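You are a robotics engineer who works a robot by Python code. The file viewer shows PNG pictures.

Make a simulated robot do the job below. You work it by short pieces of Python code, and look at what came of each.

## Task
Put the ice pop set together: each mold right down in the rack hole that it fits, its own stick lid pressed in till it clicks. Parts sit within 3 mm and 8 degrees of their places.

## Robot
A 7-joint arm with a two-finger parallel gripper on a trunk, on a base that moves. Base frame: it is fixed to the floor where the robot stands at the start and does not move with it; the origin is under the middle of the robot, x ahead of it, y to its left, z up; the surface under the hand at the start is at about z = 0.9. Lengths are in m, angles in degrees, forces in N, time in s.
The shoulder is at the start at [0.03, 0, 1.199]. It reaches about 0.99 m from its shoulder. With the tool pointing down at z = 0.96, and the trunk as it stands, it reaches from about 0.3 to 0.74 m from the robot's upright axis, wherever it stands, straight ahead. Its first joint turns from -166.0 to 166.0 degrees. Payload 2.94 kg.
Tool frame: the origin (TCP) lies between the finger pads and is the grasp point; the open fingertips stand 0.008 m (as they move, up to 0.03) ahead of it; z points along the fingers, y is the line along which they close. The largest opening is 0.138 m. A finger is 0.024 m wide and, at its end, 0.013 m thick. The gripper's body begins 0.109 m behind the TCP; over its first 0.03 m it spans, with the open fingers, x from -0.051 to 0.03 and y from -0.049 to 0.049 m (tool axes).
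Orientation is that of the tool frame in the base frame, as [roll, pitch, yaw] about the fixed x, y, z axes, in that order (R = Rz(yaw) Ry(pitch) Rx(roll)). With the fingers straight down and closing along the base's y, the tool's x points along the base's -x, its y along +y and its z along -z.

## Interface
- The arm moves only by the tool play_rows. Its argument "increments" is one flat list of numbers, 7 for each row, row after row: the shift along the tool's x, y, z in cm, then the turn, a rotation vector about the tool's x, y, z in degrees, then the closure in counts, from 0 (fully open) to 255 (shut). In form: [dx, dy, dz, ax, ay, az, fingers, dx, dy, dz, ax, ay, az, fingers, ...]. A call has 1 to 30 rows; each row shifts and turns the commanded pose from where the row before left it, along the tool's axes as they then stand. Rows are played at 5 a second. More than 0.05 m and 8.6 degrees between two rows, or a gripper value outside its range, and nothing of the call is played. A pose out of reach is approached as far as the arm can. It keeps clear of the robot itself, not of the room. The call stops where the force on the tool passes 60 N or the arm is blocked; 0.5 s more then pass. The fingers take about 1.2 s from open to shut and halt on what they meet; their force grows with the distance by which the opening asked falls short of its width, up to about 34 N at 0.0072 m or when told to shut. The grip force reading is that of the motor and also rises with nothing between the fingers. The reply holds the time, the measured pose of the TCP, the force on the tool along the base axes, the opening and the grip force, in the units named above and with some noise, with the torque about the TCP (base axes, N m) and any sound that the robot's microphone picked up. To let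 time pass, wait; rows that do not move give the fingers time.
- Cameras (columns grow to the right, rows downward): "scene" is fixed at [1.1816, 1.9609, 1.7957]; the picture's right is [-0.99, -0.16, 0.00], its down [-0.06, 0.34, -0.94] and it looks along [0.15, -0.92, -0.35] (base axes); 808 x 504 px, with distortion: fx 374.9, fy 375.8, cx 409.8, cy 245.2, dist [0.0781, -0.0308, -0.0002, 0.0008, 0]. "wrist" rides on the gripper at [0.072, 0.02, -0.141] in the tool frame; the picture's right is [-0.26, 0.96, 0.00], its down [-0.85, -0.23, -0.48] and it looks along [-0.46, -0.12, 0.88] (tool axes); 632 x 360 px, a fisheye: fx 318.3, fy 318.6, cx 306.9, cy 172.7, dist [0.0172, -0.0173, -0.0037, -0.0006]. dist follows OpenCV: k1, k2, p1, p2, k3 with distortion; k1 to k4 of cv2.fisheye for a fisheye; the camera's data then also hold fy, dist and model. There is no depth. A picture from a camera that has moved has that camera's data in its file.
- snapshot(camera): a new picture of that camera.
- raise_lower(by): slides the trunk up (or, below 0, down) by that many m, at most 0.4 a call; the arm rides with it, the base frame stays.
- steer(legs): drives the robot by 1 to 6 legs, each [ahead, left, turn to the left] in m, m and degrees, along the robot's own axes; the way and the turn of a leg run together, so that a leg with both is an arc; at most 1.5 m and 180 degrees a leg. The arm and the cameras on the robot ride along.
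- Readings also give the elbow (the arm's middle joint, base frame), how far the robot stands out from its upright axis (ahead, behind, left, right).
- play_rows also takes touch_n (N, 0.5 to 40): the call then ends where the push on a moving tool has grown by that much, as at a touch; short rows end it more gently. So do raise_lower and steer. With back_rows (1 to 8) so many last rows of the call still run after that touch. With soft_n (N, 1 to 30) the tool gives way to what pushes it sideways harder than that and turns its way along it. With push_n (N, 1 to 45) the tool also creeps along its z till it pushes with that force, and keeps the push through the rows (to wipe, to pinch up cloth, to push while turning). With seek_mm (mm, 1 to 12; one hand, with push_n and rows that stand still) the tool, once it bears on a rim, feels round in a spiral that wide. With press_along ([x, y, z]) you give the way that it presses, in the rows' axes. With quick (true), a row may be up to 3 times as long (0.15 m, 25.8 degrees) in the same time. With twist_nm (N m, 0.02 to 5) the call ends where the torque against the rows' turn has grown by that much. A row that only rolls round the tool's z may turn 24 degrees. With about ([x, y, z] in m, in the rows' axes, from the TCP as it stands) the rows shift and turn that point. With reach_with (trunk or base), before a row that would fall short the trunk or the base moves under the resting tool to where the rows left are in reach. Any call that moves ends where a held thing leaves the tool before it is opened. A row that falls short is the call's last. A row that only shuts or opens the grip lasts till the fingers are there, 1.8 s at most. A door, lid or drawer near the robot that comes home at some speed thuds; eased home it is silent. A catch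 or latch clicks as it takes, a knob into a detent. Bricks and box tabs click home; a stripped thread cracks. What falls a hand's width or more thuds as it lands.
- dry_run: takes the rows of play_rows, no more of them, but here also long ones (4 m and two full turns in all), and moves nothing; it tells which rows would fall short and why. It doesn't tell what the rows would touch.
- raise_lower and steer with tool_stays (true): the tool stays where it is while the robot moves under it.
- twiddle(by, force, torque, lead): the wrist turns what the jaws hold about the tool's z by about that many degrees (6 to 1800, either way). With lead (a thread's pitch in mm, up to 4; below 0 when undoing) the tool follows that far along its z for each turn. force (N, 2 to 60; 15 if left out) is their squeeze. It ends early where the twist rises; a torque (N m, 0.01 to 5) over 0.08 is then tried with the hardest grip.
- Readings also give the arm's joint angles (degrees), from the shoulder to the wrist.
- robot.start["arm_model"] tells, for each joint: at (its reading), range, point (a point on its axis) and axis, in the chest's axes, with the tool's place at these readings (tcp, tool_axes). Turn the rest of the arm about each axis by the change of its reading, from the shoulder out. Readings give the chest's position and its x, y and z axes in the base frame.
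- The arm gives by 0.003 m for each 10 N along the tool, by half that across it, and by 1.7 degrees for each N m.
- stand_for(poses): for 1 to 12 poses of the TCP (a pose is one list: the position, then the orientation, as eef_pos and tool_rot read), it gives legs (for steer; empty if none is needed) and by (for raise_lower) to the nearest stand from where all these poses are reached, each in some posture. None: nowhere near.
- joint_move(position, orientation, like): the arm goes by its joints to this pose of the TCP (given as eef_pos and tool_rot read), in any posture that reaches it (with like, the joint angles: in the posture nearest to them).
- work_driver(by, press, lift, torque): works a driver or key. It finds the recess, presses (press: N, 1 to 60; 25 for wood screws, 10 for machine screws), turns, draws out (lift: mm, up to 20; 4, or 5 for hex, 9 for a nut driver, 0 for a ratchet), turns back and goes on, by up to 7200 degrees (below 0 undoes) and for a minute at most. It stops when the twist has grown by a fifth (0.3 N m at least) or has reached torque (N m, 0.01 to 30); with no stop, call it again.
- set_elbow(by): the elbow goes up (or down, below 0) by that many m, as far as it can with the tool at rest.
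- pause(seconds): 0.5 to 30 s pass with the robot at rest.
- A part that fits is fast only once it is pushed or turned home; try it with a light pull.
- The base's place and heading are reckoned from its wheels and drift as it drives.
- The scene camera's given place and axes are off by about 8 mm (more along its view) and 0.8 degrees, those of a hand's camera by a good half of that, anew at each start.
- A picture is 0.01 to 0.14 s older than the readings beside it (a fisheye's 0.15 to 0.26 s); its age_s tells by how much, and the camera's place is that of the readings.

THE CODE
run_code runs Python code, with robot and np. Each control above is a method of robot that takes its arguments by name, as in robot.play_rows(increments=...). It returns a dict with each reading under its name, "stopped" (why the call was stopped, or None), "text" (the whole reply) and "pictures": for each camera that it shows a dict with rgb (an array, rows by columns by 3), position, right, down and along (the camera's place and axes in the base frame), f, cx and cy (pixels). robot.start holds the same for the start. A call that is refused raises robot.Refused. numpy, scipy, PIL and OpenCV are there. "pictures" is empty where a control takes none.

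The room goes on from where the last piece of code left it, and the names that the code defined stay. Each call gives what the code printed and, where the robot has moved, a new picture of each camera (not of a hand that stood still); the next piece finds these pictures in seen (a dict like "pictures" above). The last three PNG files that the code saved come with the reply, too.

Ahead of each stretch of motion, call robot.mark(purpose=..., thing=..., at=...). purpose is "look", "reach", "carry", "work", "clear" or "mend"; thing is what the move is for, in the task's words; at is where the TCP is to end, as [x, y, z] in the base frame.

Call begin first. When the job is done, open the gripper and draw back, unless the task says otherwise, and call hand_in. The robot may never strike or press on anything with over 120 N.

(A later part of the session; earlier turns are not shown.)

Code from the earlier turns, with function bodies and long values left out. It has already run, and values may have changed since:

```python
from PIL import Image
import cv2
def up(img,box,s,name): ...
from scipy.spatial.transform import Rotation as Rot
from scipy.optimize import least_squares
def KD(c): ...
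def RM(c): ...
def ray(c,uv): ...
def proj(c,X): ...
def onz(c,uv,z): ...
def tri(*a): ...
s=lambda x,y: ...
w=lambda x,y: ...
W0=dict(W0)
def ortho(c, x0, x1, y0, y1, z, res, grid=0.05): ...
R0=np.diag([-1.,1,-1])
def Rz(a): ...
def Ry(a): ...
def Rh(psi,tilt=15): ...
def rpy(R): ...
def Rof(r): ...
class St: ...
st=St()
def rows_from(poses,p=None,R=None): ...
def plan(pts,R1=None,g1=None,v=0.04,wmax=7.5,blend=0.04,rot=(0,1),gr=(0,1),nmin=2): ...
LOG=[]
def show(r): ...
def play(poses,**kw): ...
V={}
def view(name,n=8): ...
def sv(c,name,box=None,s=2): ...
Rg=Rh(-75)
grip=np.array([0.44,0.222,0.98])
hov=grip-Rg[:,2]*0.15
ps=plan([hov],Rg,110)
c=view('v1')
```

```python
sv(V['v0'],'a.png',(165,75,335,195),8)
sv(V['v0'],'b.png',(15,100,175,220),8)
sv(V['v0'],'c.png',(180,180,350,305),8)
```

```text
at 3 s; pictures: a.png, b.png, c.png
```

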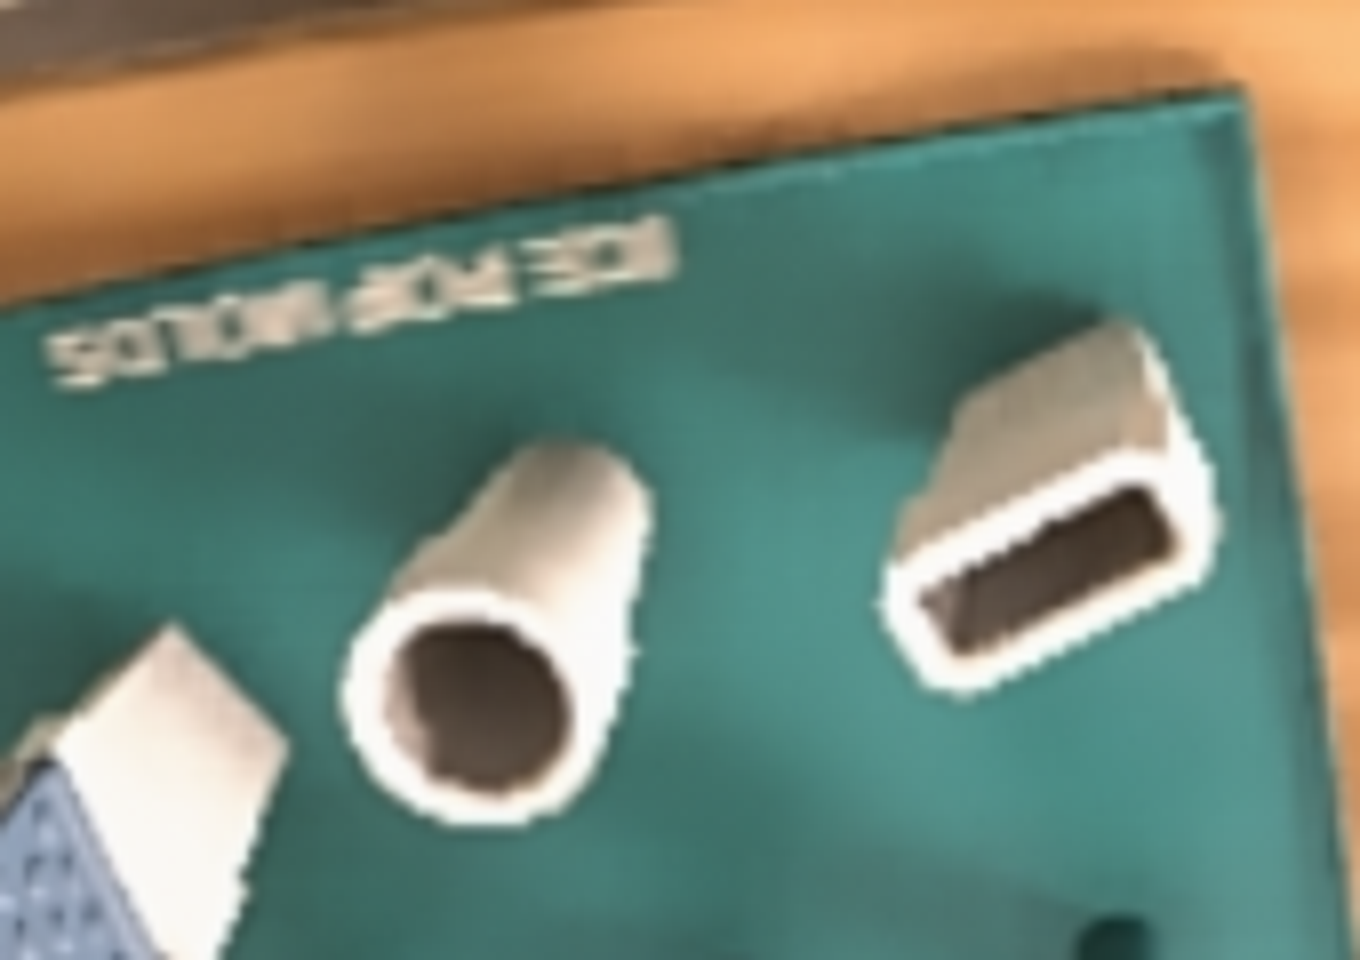

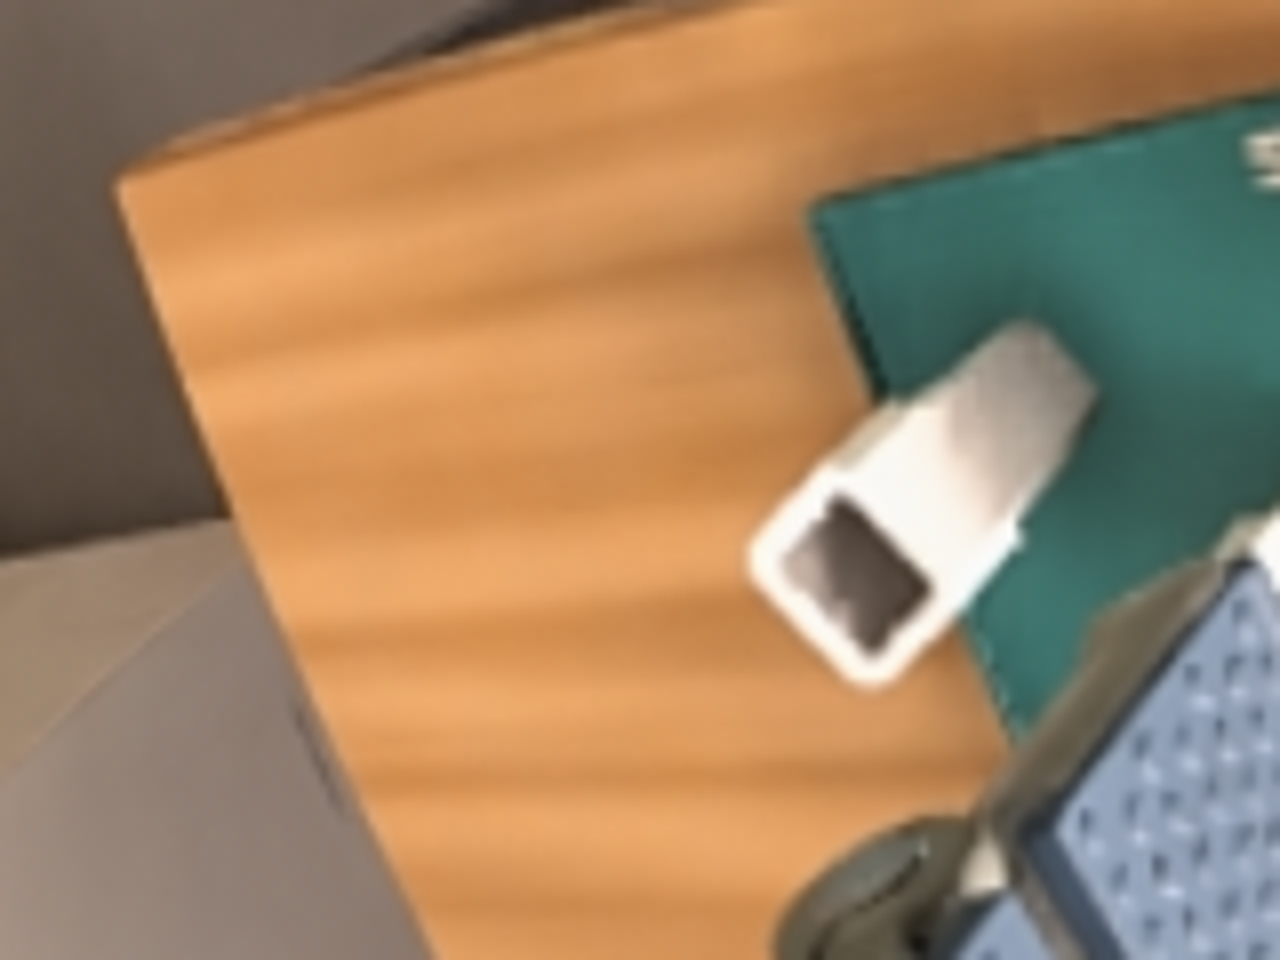

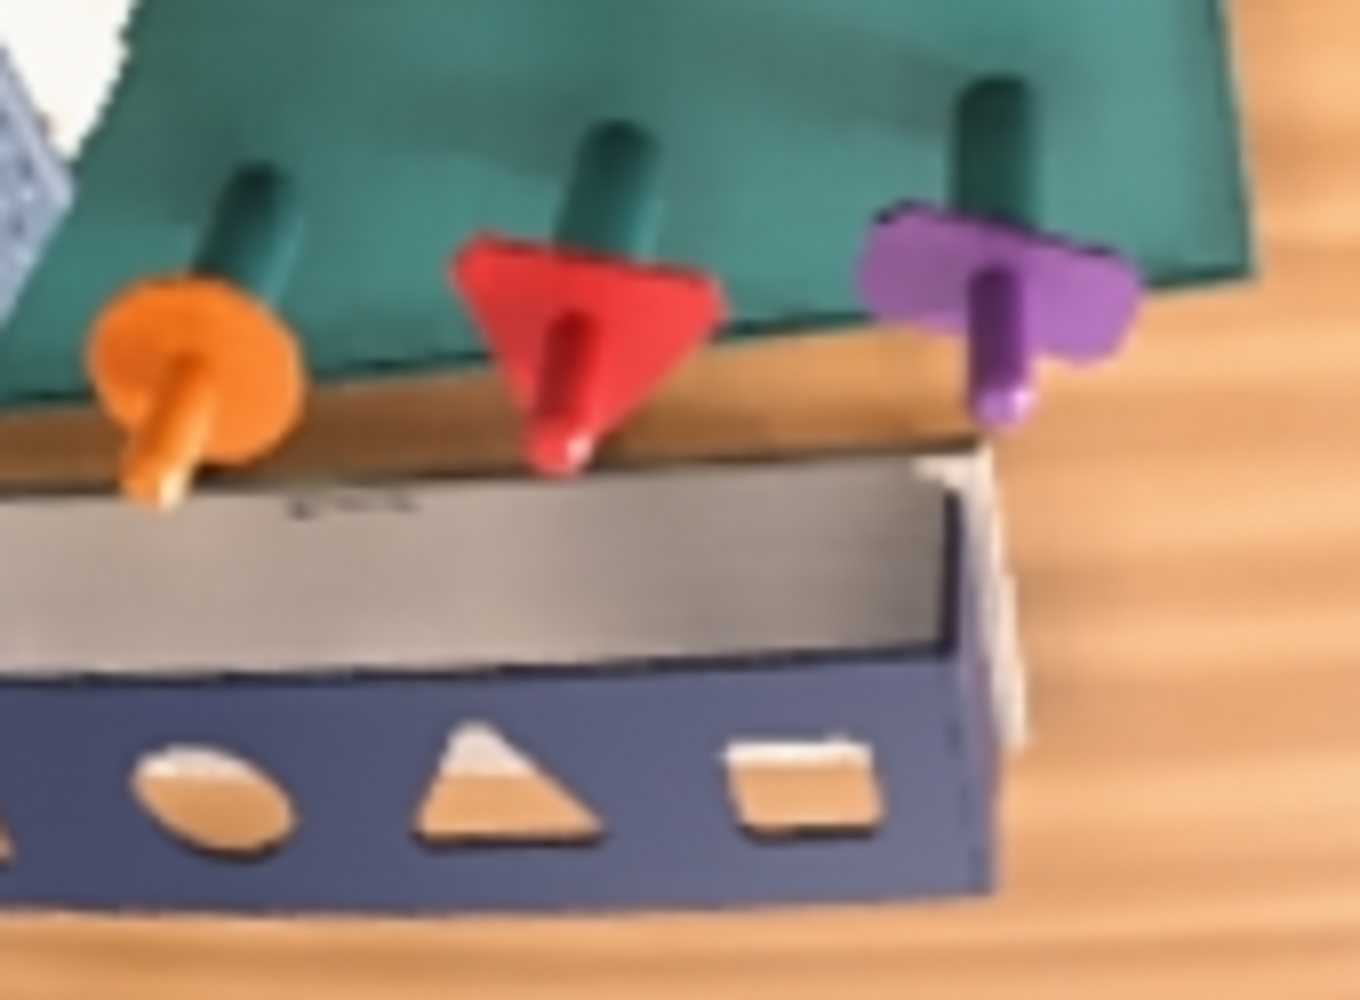

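```python
def zc(x0,y0,s): return lambda x,y:(x0+(x+.5)/s-.5,y0+(y+.5)/s-.5)
a0,b0,c0=zc(165,75,8),zc(15,100,8),zc(180,180,8); a1,b1,c1,f2=zc(240,0,8),zc(250,150,8),zc(395,50,6),zc(0,0,2)
PT={'matNL':{'v0':a0(1247,88),'v1':a1(82,70)},
'matFL':{'v0':c0(1256,279),'v1':f2(928,82)},
'matNR':{'v0':b0(806,205),'v1':f2(497,468)},
'tabNR':{'v0':b0(115,184),'v1':f2(453,578)},
'rectM':{'v0':a0(1048,569),'v1':a1(528,716)},
'roundM':{'v0':a0(477,706),'v1':b1(432,230)},
'sqM':{'v0':b0(855,574),'v1':b1(262,912)},
'purpleH':{'v0':c0(1002,396),'v1':c1(309,424)},
'orangeH':{'v0':c0(157,477),'v1':b1(1141,667)},
'orangeP':{'v0':c0(196,373),'v1':b1(1087,494)},
'rackFL':{'v0':c0(997,892),'v1':c1(866,531)},
'rackNL':{'v0':c0(975,657),'v1':c1(607,478)},
'trayNL':{'v0':c0(990,447),'v1':c1(454,268)},
'sqH':{'v0':c0(804,791),'v1':c1(657,650)},
'I':{'v0':a0(663,249),'v1':a1(144,858)},
'S':{'v0':a0(78,361),'v1':b1(48,274)},
}
for n,d in PT.items(): print(n,*tri(*[(V[k],d[k]) for k in d]))
for k in V:
    c=V[k]; print(k,c['mR'].T@(c['position']-c['mp']),(c['mR'].T@RM(c)).T.ravel())
```

```text
matNL [0.3849 0.28   0.8858] [0.0039, 0.0039]
matFL [0.6654 0.2428 0.8579] [0.0003, 0.0003]
matNR [ 0.3385 -0.1127  0.8925] [0.0006, 0.0006]
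tabNR [ 0.2441 -0.3745  0.8779] [0.002, 0.002]
rectM [0.4409 0.2232 0.9773] [0.0026, 0.0026]
roundM [0.438  0.1106 0.9807] [0.0015, 0.0015]
sqM [ 0.4029 -0.075   0.9818] [0.0006, 0.0006]
purpleH [0.5866 0.1959 0.9883] [0.0004, 0.0004]
orangeH [0.5598 0.0121 0.995 ] [0.0006, 0.0006]
orangeP [0.5611 0.009  0.9533] [0.0005, 0.0005]
rackFL [0.7951 0.1374 0.9411] [0.0028, 0.0028]
rackNL [0.6903 0.1602 0.9539] [0.0005, 0.0005]
trayNL [0.6961 0.1613 0.8654] [0.0002, 0.0002]
sqH [0.7401 0.0994 0.942 ] [0.0018, 0.0018]
I [0.3843 0.1521 0.8888] [0.0029, 0.0029]
S [0.3679 0.015  0.8911] [0.0023, 0.0023]
v0 [ 0.0721  0.0208 -0.1422] [-0.2628  0.9648  0.0026 -0.8483 -0.2298 -0.477  -0.4597 -0.1276  0.8789]
v1 [ 0.0724  0.0198 -0.1433] [-0.2612  0.9653 -0.0036 -0.8481 -0.2312 -0.4768 -0.4611 -0.1214  0.879 ]
at 3 s; pictures: none, as the robot has not moved
```

```python
for k in V:
    c=V[k]; print(k,c['cR'].T@(c['position']-c['cp']),(c['cR'].T@RM(c)).T.ravel())
sv(V['v0'],'a.png',(85,155,205,310),7)
sv(V['v0'],'b.png',(415,90,535,240),7)
im=np.clip(V['v1']['rgb'],0,255).astype(np.uint8)
sv(np.hstack([im[135:275,160:250],im[90:230,355:445]]),'c.png',None,7)
```

```text
v0 [ 0.0719  0.0206 -0.1429] [-0.2628  0.9648  0.0014 -0.8491 -0.2306 -0.4752 -0.4581 -0.1261  0.8799]
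v1 [ 0.0726  0.0205 -0.1428] [-0.2612  0.9653  0.0027 -0.8472 -0.2279 -0.4798 -0.4626 -0.1276  0.8773]
at 3 s; pictures: a.png, b.png, c.png
```

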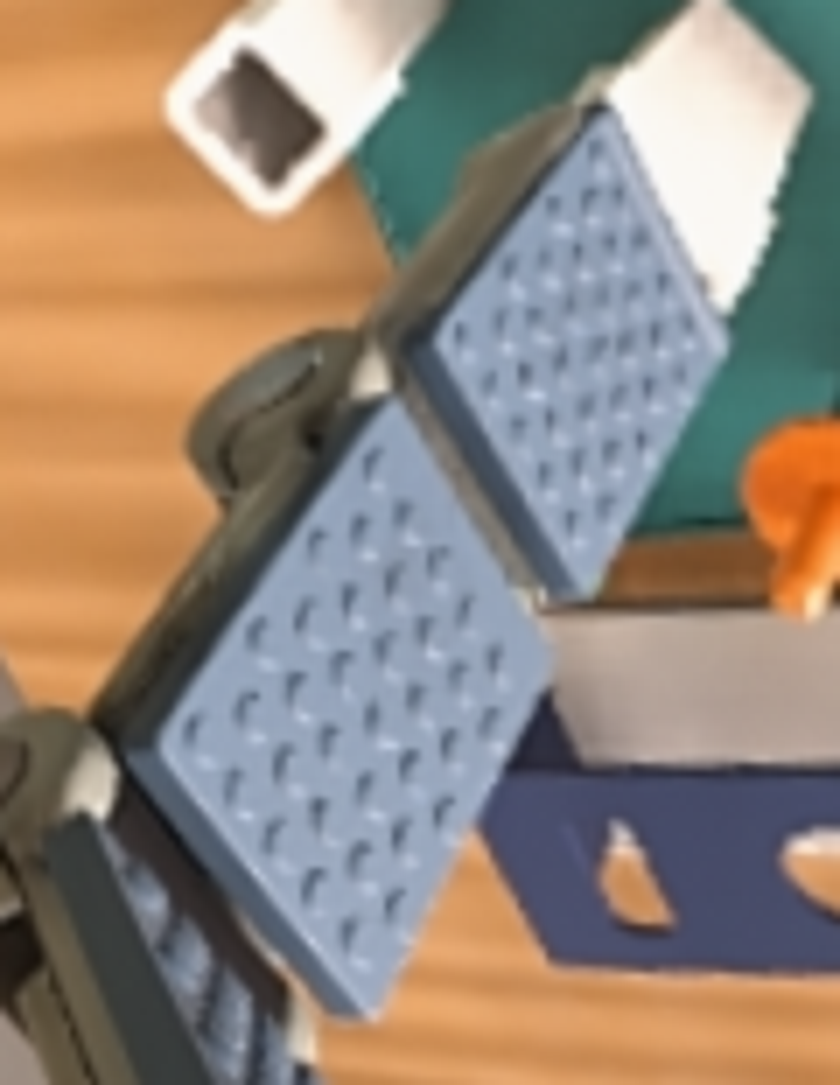

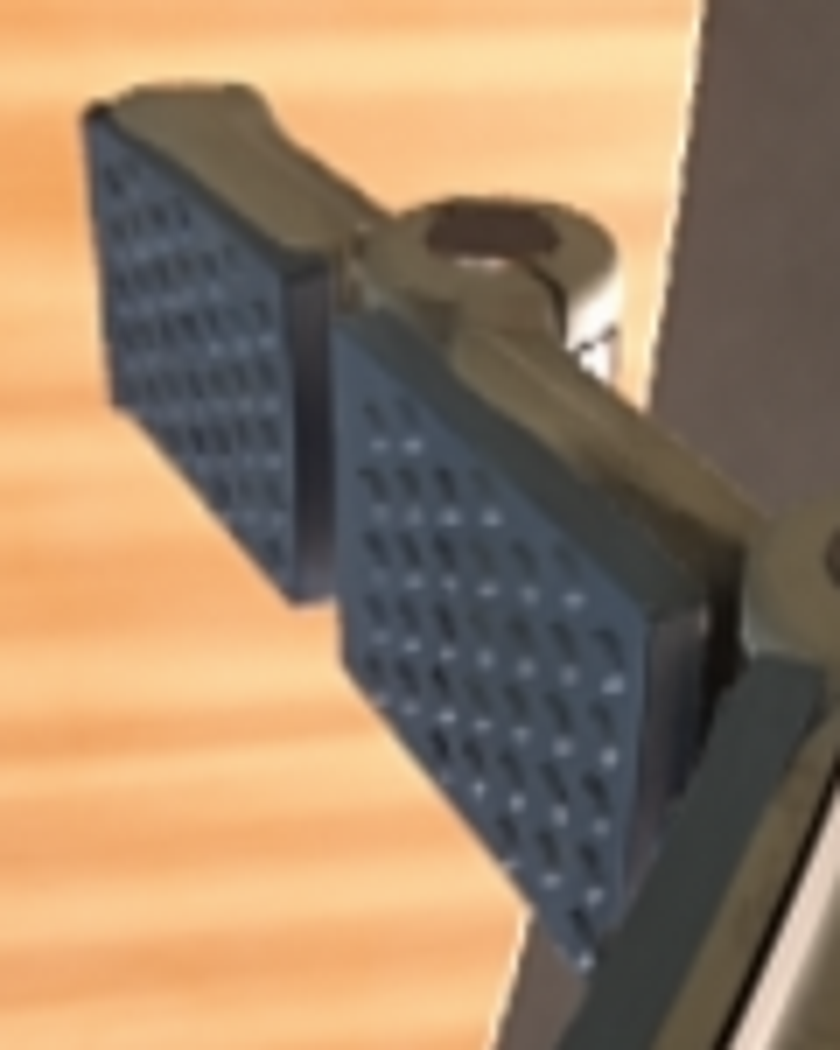

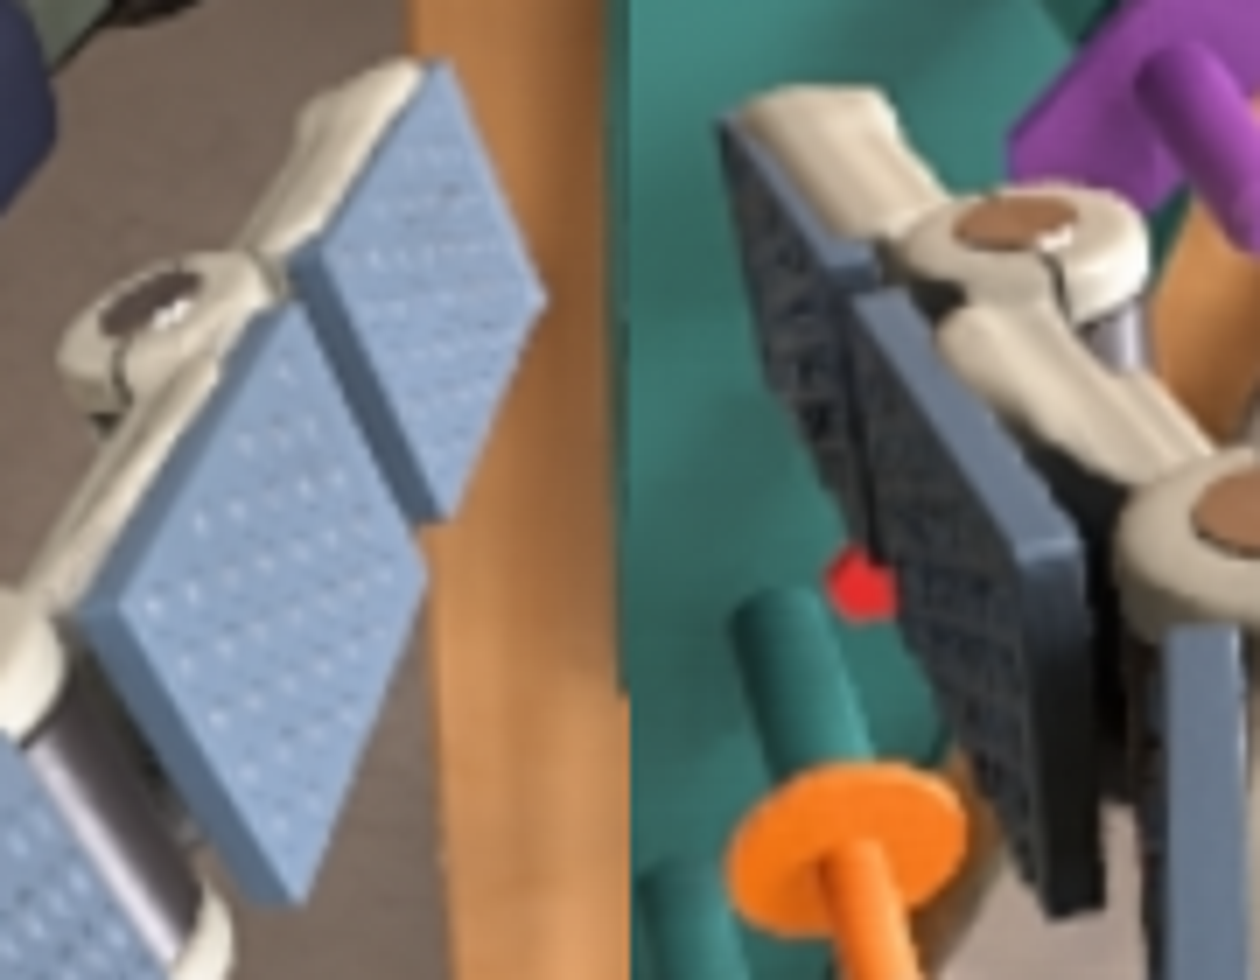

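```python
la,lb,lc,ld=zc(85,155,7),zc(415,90,7),zc(160,135,7),zc(355-90,90,7)
# (view, side, level, xsign, uv)
FP=[('v0',-1,0,1,la(603,100)),('v0',-1,0,-1,la(730,345)),('v0',-1,1,1,la(432,343)),('v0',-1,1,-1,la(588,602)),
('v0',-1,2,1,la(397,398)),('v0',-1,2,-1,la(556,660)),('v0',-1,3,1,la(157,750)),('v0',-1,3,-1,la(374,1022)),
('v0',1,0,1,lb(84,114)),('v0',1,0,-1,lb(110,402)),('v0',1,1,1,lb(287,277)),('v0',1,1,-1,lb(296,606)),
('v0',1,2,1,lb(335,322)),('v0',1,2,-1,lb(341,662)),('v0',1,3,1,lb(648,622)),
('v1',-1,0,1,lc(443,58)),('v1',-1,0,-1,lc(549,298)),('v1',-1,1,1,lc(321,250)),('v1',-1,1,-1,lc(447,520)),
('v1',-1,2,1,lc(300,305)),('v1',-1,2,-1,lc(429,577)),('v1',-1,3,1,lc(118,605)),('v1',-1,3,-1,lc(301,905)),
('v1',1,0,1,ld(716,122)),('v1',1,0,-1,ld(768,390)),('v1',1,3,1,ld(1025,560)),('v1',1,3,-1,ld(1053,920)),('v1',1,2,1,ld(853,298))]
CN=np.array([0.0722,0.0203,-0.1425]); RN=Rot.from_matrix([V[k]['mR'].T@RM(V[k]) for k in V]).mean().as_matrix()
def mkcam(c,p,M):
    d={k:c[k] for k in('f','fy','cx','cy','dist','model','rgb')}; d.update(position=p,right=M[:,0],down=M[:,1],along=M[:,2]); return d
def corr(c,h):
    M=RM(c); return mkcam(c,c['position']+M@h[:3],M@Rot.from_rotvec(h[3:6]).as_matrix())
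def toolcam(h,c=None): return corr(mkcam(c or V['v0'],CN,RN),h)
names=list(PT)
def res(x,usef=True):
    h=x[:6]; e={'v0':x[6:12],'v1':x[12:18]}; fz=x[18:22]; hw=x[22:24]; dz=x[24]; dy=x[25:27]; X=dict(zip(names,x[27:].reshape(-1,3)))
    r=[h[:3]/0.004,h[3:]/0.008]+[np.r_[v[:3]/0.0005,v[3:]/0.0015] for v in e.values()]+[dy/0.0007,[(fz[0]-0.008)/0.002]]
    C={k:corr(V[k],h+e[k]) for k in e}
    for n in names:
        for k,uv in PT[n].items(): r.append((proj(C[k],X[n])[0]-uv)/0.5)
    for g in (['matNL','matFL','matNR'],['rectM','roundM','sqM'],['purpleH','orangeH'],['rackFL','rackNL','sqH'],['I','S']):
        z=np.array([X[n][2] for n in g]); r.append((z-z.mean())/0.0003)
    if usef:
        tc=toolcam(h)
        for k,sd,lv,xs,uv in FP:
            r.append((proj(tc,[xs*hw[lv//2],sd*(V[k]['gap']/2+dy[lv//2]),fz[lv]+(dz if k=='v1' else 0)])[0]-uv)/0.6)
    return np.concatenate(r)
x0=np.r_[np.zeros(18),0.008,-0.02,-0.025,-0.05,0.012,0.012,0.015,0,0,np.concatenate([tri(*[(V[k],PT[n][k]) for k in PT[n]])[0] for n in names])]
for usef in (False,True):
    so=least_squares(res,x0,args=(usef,),x_scale=0.001,loss='soft_l1'); x=so.x
    cov=np.linalg.pinv(so.jac.T@so.jac); sd=np.sqrt(np.diag(cov))
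    print('rms',np.sqrt(np.mean(so.fun**2)),'h mm',x[:3]*1e3,sd[:3]*1e3,'deg',np.degrees(x[3:6]),np.degrees(sd[3:6])); print(x[6:18],x[18:27])
    for n,q,s_ in zip(names,x[27:].reshape(-1,3),sd[27:].reshape(-1,3)): print('  ',n,q,s_)
print(so.fun[-56:].reshape(-1,2).round(1).tolist())
H=x[:6].copy()
```

```text
code11:34: RuntimeWarning: invalid value encountered in sqrt
  cov=np.linalg.pinv(so.jac.T@so.jac); sd=np.sqrt(np.diag(cov))
rms 0.6181972281077497 h mm [4.8006 5.7326 4.1826] [2.438  4.5928 6.1894] deg [-0.2479  0.1494 -0.0518] [0.1827 0.308  0.4   ]
[ 0.0001  0.     -0.0001 -0.      0.0005 -0.0009 -0.      0.      0.0001 -0.0001 -0.0004  0.0008] [ 0.008  -0.0117  0.0021 -0.0795 -0.0028  0.0747  0.0279  0.      0.    ]
   matNL [0.3911 0.2809 0.9136] [0.0019 0.0018 0.0092]
   matFL [0.6365 0.2519 0.9136] [0.0035 0.0029 0.0092]
   matNR [ 0.3481 -0.0937  0.9136] [0.0027 0.0049 0.0092]
   tabNR [ 0.2588 -0.342   0.9011] [0.0047 0.0091 0.0096]
   rectM [0.443  0.2289 1.0012] [0.0016 0.0018 0.0084]
   roundM [0.4413 0.1218 1.0012] [0.0016 0.0023 0.0084]
   sqM [ 0.4088 -0.0549  1.0011] [0.0024 0.0041 0.0084]
   purpleH [0.5751 0.2058 1.0169] [0.0027 0.0025 0.0085]
   orangeH [0.555  0.0309 1.0169] [0.0029 0.0037 0.0085]
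   orangeP [0.556  0.0282 0.9781] [0.0029 0.0039 0.0088]
   rackFL [0.7635 0.1536 0.9766] [0.0059 0.0042 0.0093]
   rackNL [0.6778 0.1671 0.9767] [0.0047 0.0038 0.0093]
   trayNL [0.671  0.1763 0.9103] [0.005  0.0038 0.0104]
   sqH [0.7142 0.1186 0.9766] [0.0052 0.0042 0.0093]
   I [0.3908 0.1608 0.9157] [0.0016 0.002  0.0089]
   S [0.3757 0.0303 0.9157] [0.0019 0.0031 0.0089]
rms 0.9566552647448511 h mm [2.6167 1.7004 5.7328] [0.5332 1.0052 1.9158] deg [-0.1231  0.4529 -0.2317] [0.1515 0.1851 0.0706]
[ 0.0002  0.0002 -0.0002 -0.0015  0.0013 -0.0012 -0.0002 -0.      0.0003  0.0001 -0.0018  0.0006] [ 0.0078 -0.0258 -0.0316 -0.0654  0.0116  0.0114  0.0184  0.0006  0.0016]
   matNL [0.3892 0.2822 0.9054] [0.0011 0.0013 0.0038]
   matFL [0.6376 0.2542 0.9054] [0.0026 0.0017 0.0038]
   matNR [ 0.3479 -0.0957  0.9054] [0.0018 0.004  0.0038]
   tabNR [ 0.2595 -0.3448  0.8932] [0.0026 0.0085 0.0058]
   rectM [0.442  0.2296 0.9937] [0.001  0.0013 0.0028]
   roundM [0.4408 0.1214 0.9937] [0.0011 0.0019 0.0028]
   sqM [ 0.4088 -0.0567  0.9937] [0.0015 0.0031 0.0028]
   purpleH [0.5758 0.2069 1.0096] [0.0019 0.0017 0.003 ]
   orangeH [0.5561 0.0303 1.0096] [0.002 0.003 0.003]
   orangeP [0.557  0.0279 0.9706] [0.0021 0.0032 0.0036]
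   rackFL [0.7659 0.1556 0.9694] [0.0049 0.0029 0.0043]
   rackNL [0.6793 0.1688 0.9695] [0.0037 0.0029 0.0043]
   trayNL [0.6726 0.178  0.9023] [0.0043 0.0029 0.0058]
   sqH [0.7162 0.1202 0.9694] [0.0042 0.0033 0.0043]
   I [0.3896 0.1609 0.9075] [0.0012 0.0018 0.0035]
   S [0.3751 0.0292 0.9075] [0.0014 0.0026 0.0035]
[[0.7, 0.3], [-1.1, -0.8], [0.6, -0.9], [0.5, 0.5], [-1.8, -0.7], [-1.5, -0.7], [-0.1, 0.1], [-0.2, 1.2], [0.4, -0.9], [1.2, -0.4], [-1.8, 1.1], [-0.9, 3.5], [0.7, -0.4], [0.8, -0.5], [-0.1, -0.8], [-0.4, 0.2], [-2.4, 0.2], [2.5, 0.9], [2.1, 1.1], [-0.9, -0.7], [-1.1, -1.4], [3.4, 0.7], [1.4, -0.2], [1.3, -1.5], [1.0, -1.8], [-3.3, 0.3], [-1.7, 0.9], [0.2, 1.0]]
at 3 s; pictures: none, as the robot has not moved
```

```python
Rg=Rh(-75); G=np.array([0.442,0.2296,0.9935-0.011]); tcp=G-0.019*Rg[:,2]
r=play(plan([tcp-0.04*Rg[:,2]],Rg,125))
c=view('v2'); sv(c,'a.png')
print(c['mR'].T@(c['position']-c['mp']),(c['mR'].T@RM(c)).T.ravel())
print(c['cR'].T@(c['position']-c['cp']),(c['cR'].T@RM(c)).T.ravel())
Image.fromarray(ortho(corr(c,H),0.36,0.52,0.07,0.30,0.9935,0.0002,0.02)).save('b.png')
```

```text
t 4.6 stopped: None | pos [0.4383, 0.2435, 1.0381] rot [179.9, 15.0, 104.9] F [0.3, -0.8, 0.1] T [0.01, -0.02, 0.02] gap 0.072 gf 0.0
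    joint angles: [-24.9, 30.4, 17.9, 99.9, -26.0, 60.4, 130.9]
    joints allow a turn about the tool's z of: [110.0, -330.0]
    meas-cmd mm [ 0.2523 -0.85   -1.3896] deg [ 0.0249 -0.0933 -0.0741] chest [-0.0005, -0.0003, 1.1995]
[ 0.0728  0.018  -0.1441] [-0.2589  0.9659  0.0003 -0.8496 -0.2276 -0.4757 -0.4594 -0.1234  0.8796]
[ 0.0723  0.018  -0.1426] [-0.2605  0.9655 -0.001  -0.8493 -0.2296 -0.4754 -0.4592 -0.123   0.8798]
at 5 s; pictures: scene, wrist, a.png, b.png
```

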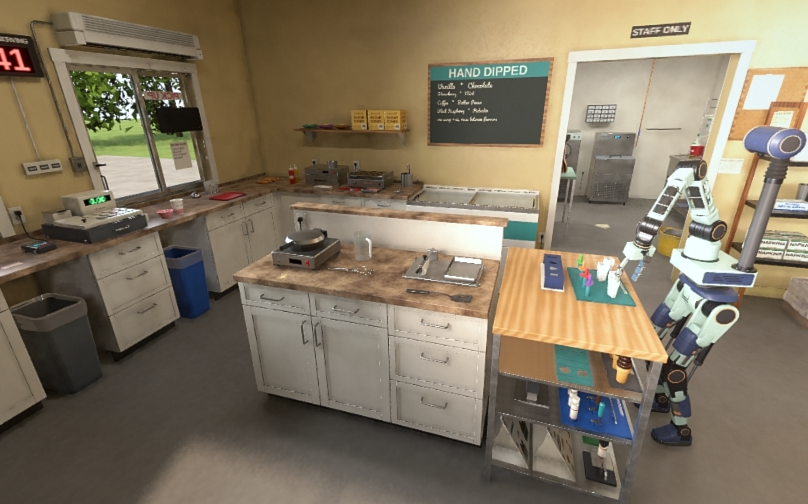

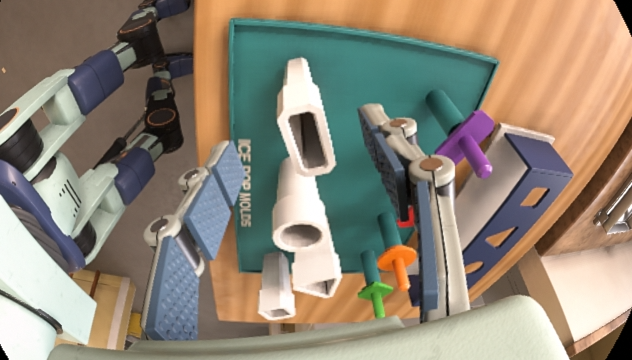

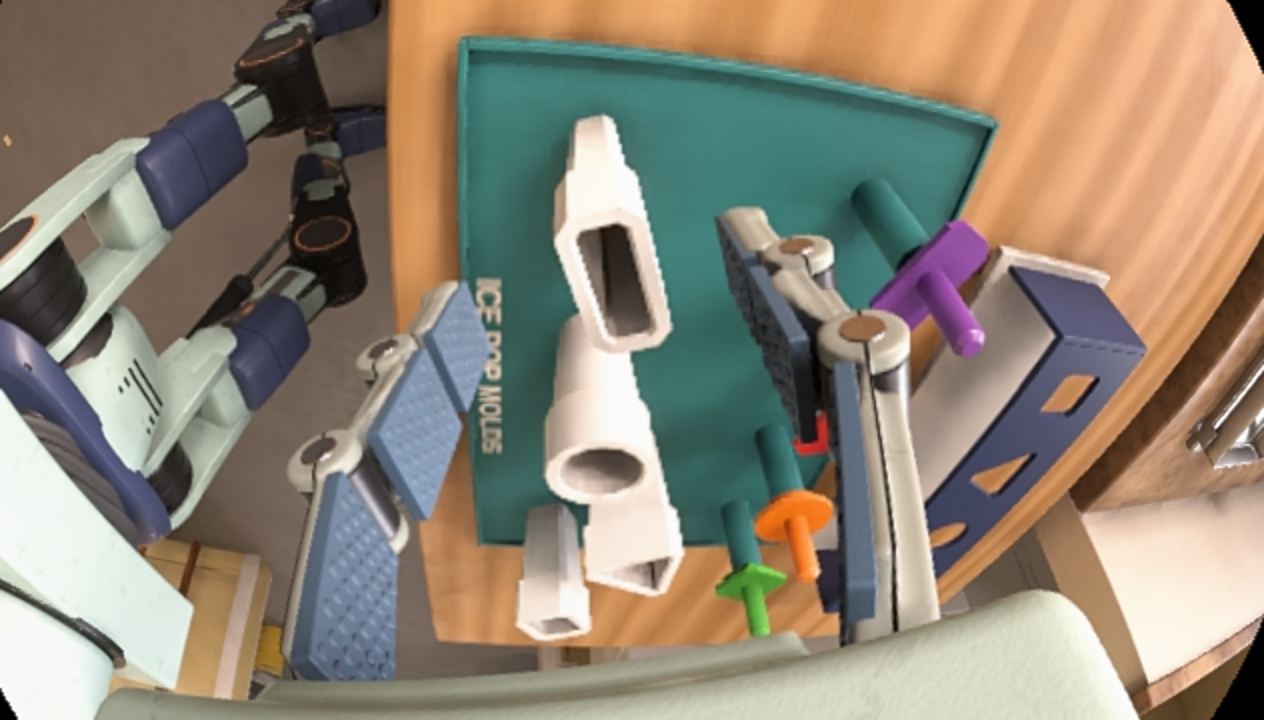

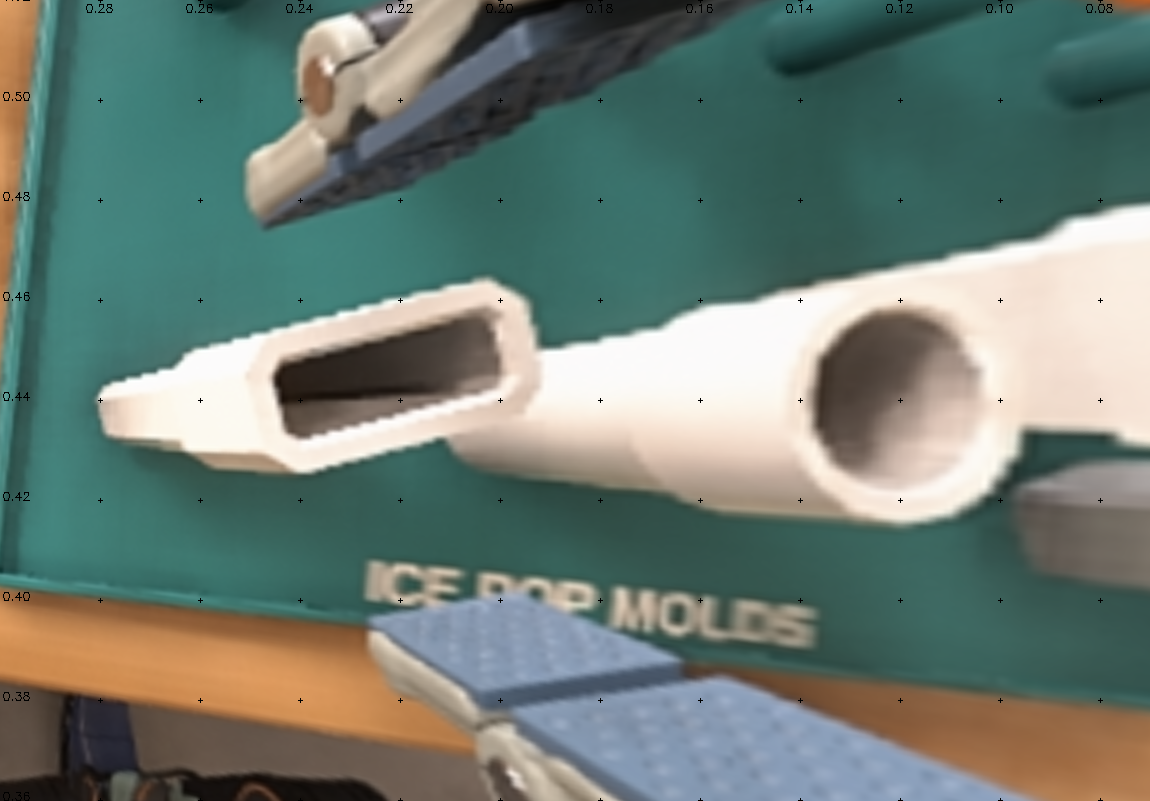

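```python
src=r'''
from scipy.ndimage import map_coordinates, gaussian_filter1d
PR={}; X={}
def par(n,v,s): PR[n]=(v,s); X[n]=v
def poly(ang,d):
    a=np.radians(ang); b=np.roll(a,-1); d=np.array(d,float); e=np.roll(d,-1); det=np.sin(b-a)
    return np.c_[(d*np.sin(b)-e*np.sin(a))/det,(e*np.cos(a)-d*np.cos(b))/det]
def shape(x,k,n):
    g=lambda s:x[k+'.'+n+'.'+s]
    if k=='rnd': return poly(np.arange(24)*15.,[g('a')]*24)
    if k=='tri': return poly(np.arange(6)*60.,[g('a'),2*g('a')-g('c')]*3)   # face at 0 deg, corner at 180
    a=g('a'); b=g('b') if k=='rec' else a; c=(a+b-g('c'))/2**.5
    return poly(np.arange(8)*45.,[a,c,b,c]*2)
def box(a,b): return poly([0,90,180,270],[a,b,a,b])
def pose(x,n):
    R=Rot.from_rotvec([x.get(n+'.rx',0),x.get(n+'.ry',0),0]).as_matrix()@Rot.from_rotvec([0,0,x[n+'.yaw']]).as_matrix()
    return R,np.array([x[n+'.x'],x[n+'.y'],x[n+'.z']])
def prism(T,p0,z0,p1,z1): return np.r_[np.c_[p0,np.full(len(p0),z0)],np.c_[p1,np.full(len(p1),z1)]]@T[0].T+T[1]
INST={}   # name -> (kind, shape, frame, zref)
def build(x,n):
    kind,k,fr,zref=INST[n]; R,t=pose(x,n)
    if zref: t=t+[0,0,x[zref]]
    T=(R,t)
    if kind=='mold':
        o,b,b0,i=[shape(x,k,s) for s in('out','body','bot','in')]; hc=x['hc']
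        return [('solid','white',prism(T,o,-hc,o,0)),('solid','white',prism(T,b0,-x[k+'.h'],b,-hc)),('ring','inner',prism(T,i,-.001,i,0))]
    if kind=='lid':
        o=shape(x,k,'lid'); h=poly(np.arange(24)*15.,[x['hr']]*24)
        return [('solid','lid',prism(T,o,-x['lt'],o,0)),('sides','lid',prism(T,h,0.002,h,x['hh']))]
    if kind=='box':
        b=box(x[n+'.a'],x[n+'.b']); return [('solid',n,prism(T,b,-x[n+'.t'],b,0))]
    if kind=='rack':
        b=box(x['rack.a'],x['rack.b']); out=[('plate','rack',prism(T,b,-x['rack.t'],b,0))]
        for k in('sq','tri','rnd','rec'):
            h=shape(x,k,'hole')+[x[k+'.hx'],x[k+'.hy']]; out.append(('hole','hole',prism(T,h,-x['rack.t'],h,0)))
        return out
def vcam(x,v):
    c=V[v]; g=lambda p:np.array([x[p+str(i)] for i in range(3)])
    R=Rot.from_rotvec(g(v+'.r')).as_matrix()@c['R']; p=c['p']+g(v+'.p')
    return p,R,CN+RN@g('H.p'),RN@Rot.from_rotvec(g('H.r')).as_matrix()
def camin(x,v,fr=None):
    p,R,cp,cR=vcam(x,v)
    if fr is None: return mkcam(V[v],p+R@cp,R@cR)
    return mkcam(V[v],fr@cp,fr@cR)      # frame at the TCP that rides with the tool, upright for tool rotation fr
def tipz(gap): return 0.0305-0.0225*(gap/0.138)**3.2
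def fmask(v):
    c=V[v]; tc=camin(X,v,np.eye(3)); m=np.zeros((360,632),np.uint8); g=c['gap']/2; tz=tipz(c['gap'])
    for s in(-1,1):
        for pts in([(a*0.0125,s*(g+b),z) for a in(-1,1) for b in(0,0.014) for z in(tz,tz-0.075)],
                   [(a*0.016,s*(g+b),z) for a in(-1,1) for b in(0.004,0.024) for z in(tz-0.027,tz-0.085)],
                   [(a*0.016,s*(g+b),tz-0.07) for a in(-1,1) for b in(0,0.028)]+[(a*0.016,s*b,-0.109) for a in(-1,1) for b in(0.015,0.049)]):
            pts=np.array(pts); pp=np.concatenate([pts[i]*t+pts*(1-t) for i in range(len(pts)) for t in(0,.25,.5)])
            cv2.fillConvexPoly(m,cv2.convexHull(proj(tc,pp).round().astype(np.int32)),1)
    cv2.fillPoly(m,[np.array([(40,360),(55,340),(150,336),(300,322),(400,310),(520,290),(550,305),(575,360)],np.int32)],1)
    m=cv2.dilate(m,np.ones((5,5),np.uint8)); m[:3]=1;m[-3:]=1;m[:,:12]=1;m[:,-12:]=1
    return m
def addview(v,insts,sp=0.0006,sr=0.002):
    c=V[v]; Rc=RM(c)@RN.T
    c['R']=Rot.from_matrix([c['mR'],Rc]).mean().as_matrix(); c['p']=0.6*c['mp']+0.4*(c['position']-Rc@CN)
    for i in range(3): par(v+'.p%d'%i,0,sp); par(v+'.r%d'%i,0,sr)
    c['insts']=list(insts); c['mask']=fmask(v)
def planes(W):
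    n=len(W)//2; B,T=W[:n],W[n:]; N=np.cross(np.roll(B,-1,0)-B+np.roll(T,-1,0)-T,T-B); up_=np.cross(T[n//3]-T[0],T[2*n//3]-T[0])
    N=np.r_[N,[up_],[-up_]]; N=N/np.linalg.norm(N,axis=1,keepdims=True); return N,np.sum(N*np.r_[B,T[:1],B[:1]],1)
def hidden(C,Q,sol):
    hid=np.zeros(len(Q),bool); D=Q-C; L=np.linalg.norm(D,axis=1)
    for N,d in sol:
        den=D@N.T; num=d-N@C; t=num/np.where(abs(den)<1e-12,1e-12,den)
        t0=np.where(den<0,t,-9).max(1); t1=np.minimum(np.where(den>=0,t,9).min(1),1)
        hid|=((t1-t0)*L>0.0004)&(t0>0)
    return hid
def samples(v,step=2.0):
    c=V[v]; out=[]; p,R,cp,cR=vcam(X,v); Cw=p+R@cp; B={n:build(X,n) for n in c['insts']}
    tow=lambda n,W:W if INST[n][2] is None else W@INST[n][2]@R.T+p
    sol=[(n,j,planes(tow(n,W))) for n in B for j,(ty,cl,W) in enumerate(B[n]) if ty in('solid','sides','plate')]
    for n in B:
        cam=camin(X,v,INST[n][2]); C=cam['position']
        for j,(ty,cl,W) in enumerate(B[n]):
            m=len(W)//2; N,d=planes(W); f=N@C-d>0; E=[]
            for i in range(m):
                i2=(i+1)%m
                if ty in('solid','plate'):
                    if f[i]!=f[m]: E.append((m+i,m+i2))
                    if f[i]!=f[m+1] and not(ty=='plate' and i%2==0): E.append((i,i2))
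                if ty in('solid','sides') and f[i]!=f[i-1 if i else m-1]: E.append((i,m+i))
                if ty=='ring': E.append((m+i,m+i2))
                if ty=='hole': E.append((m+i,m+i2) if f[i] else (i,i2))
            if not E: continue
            uvW=proj(cam,W); ia=[];ib=[];tt=[]
            for a,b in E:
                L=np.linalg.norm(uvW[a]-uvW[b]); stp=step*(3 if INST[n][0]=='box' else 1)
                k=int(L/stp+(0.7 if m==24 else 0))
                if k<1 or(m!=24 and L<4): continue
                t=(np.arange(k)+.5)/k
                if m!=24: t=t[(t*L>1.2)&((1-t)*L>1.2)]
                ia+=[a]*len(t);ib+=[b]*len(t);tt+=list(t)
            if not tt: continue
            ia,ib,tt=np.array(ia),np.array(ib),np.array(tt); Q=W[ia]*(1-tt[:,None])+W[ib]*tt[:,None]
            uv=proj(cam,Q); tg=proj(cam,Q+(W[ib]-W[ia])*1e-3)-uv; tg/=np.linalg.norm(tg,axis=1,keepdims=True); nr=np.c_[tg[:,1],-tg[:,0]]
            inw=proj(cam,Q+(W[m:].mean(0)-Q if ty=='ring' else W.mean(0)-Q)*1e-2)-uv; nr*=-np.sign(np.sum(nr*inw,1))[:,None]
            ok=(uv[:,0]>0)&(uv[:,0]<631)&(uv[:,1]>0)&(uv[:,1]<359)&((Q-C)@cam['along']>0.02)
            ok[ok]=c['mask'][uv[ok,1].round().astype(int),uv[ok,0].round().astype(int)]==0
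            Qw=tow(n,Q)
            ok&=~hidden(Cw,Qw,[(N_,d_+(0.0015 if n2!=n and INST[n2][0] in('mold','lid') and INST[n][0] in('box','rack') else 0)) for n2,j2,(N_,d_) in sol if not(n2==n and(j2==j or ty=='hole')) and INST[n2][0]!='box'])
            if ok.any(): out.append(dict(v=v,n=n,j=j,cl=cl,ty=ty,ia=ia[ok],ib=ib[ok],t=tt[ok],uv=uv[ok],nr=nr[ok]))
    return out
def match(s,k):
    im=V[s['v']]['rgb']; o=np.arange(-k-2,k+2.01,0.25); nr=s['nr']; tg=np.c_[-nr[:,1],nr[:,0]]; pr=0
    for u in(-1,0,1):
        q=s['uv'][:,None]+o[None,:,None]*nr[:,None]+u*tg[:,None]
        pr=pr+np.stack([map_coordinates(im[...,ch],[q[...,1],q[...,0]],order=1,mode='nearest') for ch in range(3)],-1)/3
    g3=gaussian_filter1d(pr,2,axis=1,order=1)*4; lum=g3@np.array([.3,.59,.11]); g=np.sqrt(lum**2+0.5*np.sum((g3-lum[...,None])**2,-1))
    if s['cl']=='inner': g=np.maximum(lum,0)
    if s['cl']=='white': g=g*(g3[...,2]<0)
    loc=np.zeros_like(g,bool); loc[:,1:-1]=(g[:,1:-1]>=g[:,:-2])&(g[:,1:-1]>g[:,2:])
    sc=g*loc*np.exp(-.5*(o/k)**2)*(abs(o)<=k); i=np.clip(sc.argmax(1),1,len(o)-2); r=np.arange(len(i))
    a,b,c_=g[r,i-1],g[r,i],g[r,i+1]; off=o[i]+0.25*np.clip(0.5*(a-c_)/np.minimum(a-2*b+c_,-1e-9),-1,1)
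    s['m']=s['uv']+off[:,None]*nr; s['w']=np.clip((b-4)/14,0,1)*(sc.max(1)>0); return s
def fit(views,ks=(5,3,2,1.5,1.5),free=None,sig=0.6,quiet=False):
    names=[n for n in X if (free is None or free(n))]; ix={n:i for i,n in enumerate(names)}; eps=1e-6
    for k in ks:
        SS=[match(s,k) for v in views for s in samples(v)]; insts={s['n'] for s in SS}
        for it in range(2):
            B={n:build(X,n) for n in insts}; dB={}
            for n in insts:
                class Rec(dict):
                    def __getitem__(s_,q): used.add(q); return dict.__getitem__(s_,q)
                    def get(s_,q,d): used.add(q); return dict.get(s_,q,d)
                used=set(); build(Rec(X),n); us=[q for q in used if q in ix]; D=[]
                for q in us:
                    y=dict(X); y[q]+=eps; D.append([(b[2]-a[2])/eps for a,b in zip(B[n],build(y,n))])
                dB[n]=(us,[np.array([d[j] for d in D]).reshape(len(us),len(B[n][j][2]),3) for j in range(len(B[n]))])
            A=np.diag([1/PR[n][1]**2 for n in names]); g=np.array([(X[n]-PR[n][0])/PR[n][1]**2 for n in names]); CC={}
            for s in SS:
                v,n=s['v'],s['n']; fr=INST[n][2]; key=(v,None if fr is None else n)
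                if key not in CC:
                    cs=[q for q in [p_+str(i) for p_ in('H.p','H.r',v+'.p',v+'.r') for i in range(3)] if q in ix]
                    CC[key]=(camin(X,v,fr),cs,[camin({**X,q:X[q]+eps},v,fr) for q in cs])
                cam,cs,cams=CC[key]; W=B[n][s['j']][2]; t=s['t'][:,None]; Q=W[s['ia']]*(1-t)+W[s['ib']]*t
                f=lambda cm,Q:np.sum((proj(cm,Q)-s['m'])*s['nr'],1); r0=f(cam,Q)
                dq=np.stack([(f(cam,Q+np.eye(3)[i]*eps)-r0)/eps for i in range(3)],1)
                us,D=dB[n]; D=D[s['j']]; J=[np.einsum('psk,sk->sp',D[:,s['ia']]*(1-t)+D[:,s['ib']]*t,dq)]+[((f(cm,Q)-r0)/eps)[:,None] for cm in cams]
                cols=us+cs; bn='bias.'+s['cl']; r=r0+X[bn]
                if bn in ix: cols=cols+[bn]; J.append(np.ones((len(r),1)))
                J=np.hstack(J); s['r']=r; w=s['w']/(1+(r/max(0.5,k/3))**2)**2/sig**2; ci=[ix[q] for q in cols]
                if ci: A[np.ix_(ci,ci)]+=J.T@(J*w[:,None]); g[ci]+=J.T@(w*r)
            sc=1/np.sqrt(np.diag(A)); Cv=np.linalg.inv(A*sc*sc[:,None])*sc*sc[:,None]; dx=-Cv@g
            for n,d in zip(names,dx): X[n]+=d
            for n in names:
                if n.endswith('.c'): X[n]=max(X[n],0.0003)
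    SD.update(zip(names,np.sqrt(np.diag(Cv))))
    for v in views:
        V[v]['S']=[s for s in SS if s['v']==v]; r=np.concatenate([s['r'][s['w']>.3] for s in V[v]['S']])
        if not quiet: print(v,len(r),'med|r| %.2f'%np.median(abs(r)),'dp',np.array([X[v+'.p%d'%i] for i in range(3)]).round(4)*1e3,'dr',np.degrees([X[v+'.r%d'%i] for i in range(3)]).round(2))
SD={}
def rep(*pre):
    for p in pre:
        o=[]
        for n in X:
            if n.startswith(p):
                ang=n.endswith(('yaw','.rx','.ry','.r0','.r1','.r2')); k=57.2958 if ang else 1 if n.startswith('bias') else 1e3
                o.append('%s=%.2f(%.2f)'%(n[len(p):],X[n]*k,SD.get(n,0)*k))
        print(p,' '.join(o))
def overlay(v,name,box=None,s=2,S=None):
    box=box or(0,0,632,360); im=Image.fromarray(np.clip(V[v]['rgb'],0,255).astype(np.uint8)).crop(box); im=np.array(im.resize((im.width*s,im.height*s),Image.BICUBIC))
    for q in samples(v,1.5):
        for u in q['uv']: cv2.circle(im,tuple(int(round(z*8)) for z in((u-box[:2]+.5)*s-.5)),8 if s<4 else 12,(255,0,0) if q['cl']!='lid' else (0,0,255),-1,cv2.LINE_AA,3)
    Image.fromarray(im).save(name)
def inst(n,kind,k,xyz,yaw,fr=None,zref=None,sp=0.01,sz=0.01,sy=10,tilt=0):
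    INST[n]=(kind,k,fr,zref)
    for a,q,s in zip('xyz',xyz,(sp,sp,sz)): par(n+'.'+a,q,s)
    par(n+'.yaw',np.radians(yaw),np.radians(sy if k!='rnd' else 0.01))
    if tilt: par(n+'.rx',0,np.radians(tilt)); par(n+'.ry',0,np.radians(tilt))
'''
exec(src)
c=corr(V['v1'],H)
Image.fromarray(ortho(c,0.36,0.52,-0.1,0.28,0.9935,0.0003,0.02)).save('a.png')
Image.fromarray(np.vstack([ortho(corr(V[k],H),0.49,0.62,-0.1,0.28,0.9706,0.0003,0.02) for k in('v0','v1')])).save('b.png')
Image.fromarray(ortho(corr(V['v0'],H),0.6,0.78,-0.18,0.2,0.9695,0.0003,0.02)).save('c.png')
```

```text
at 5 s; pictures: a.png, b.png, c.png
```

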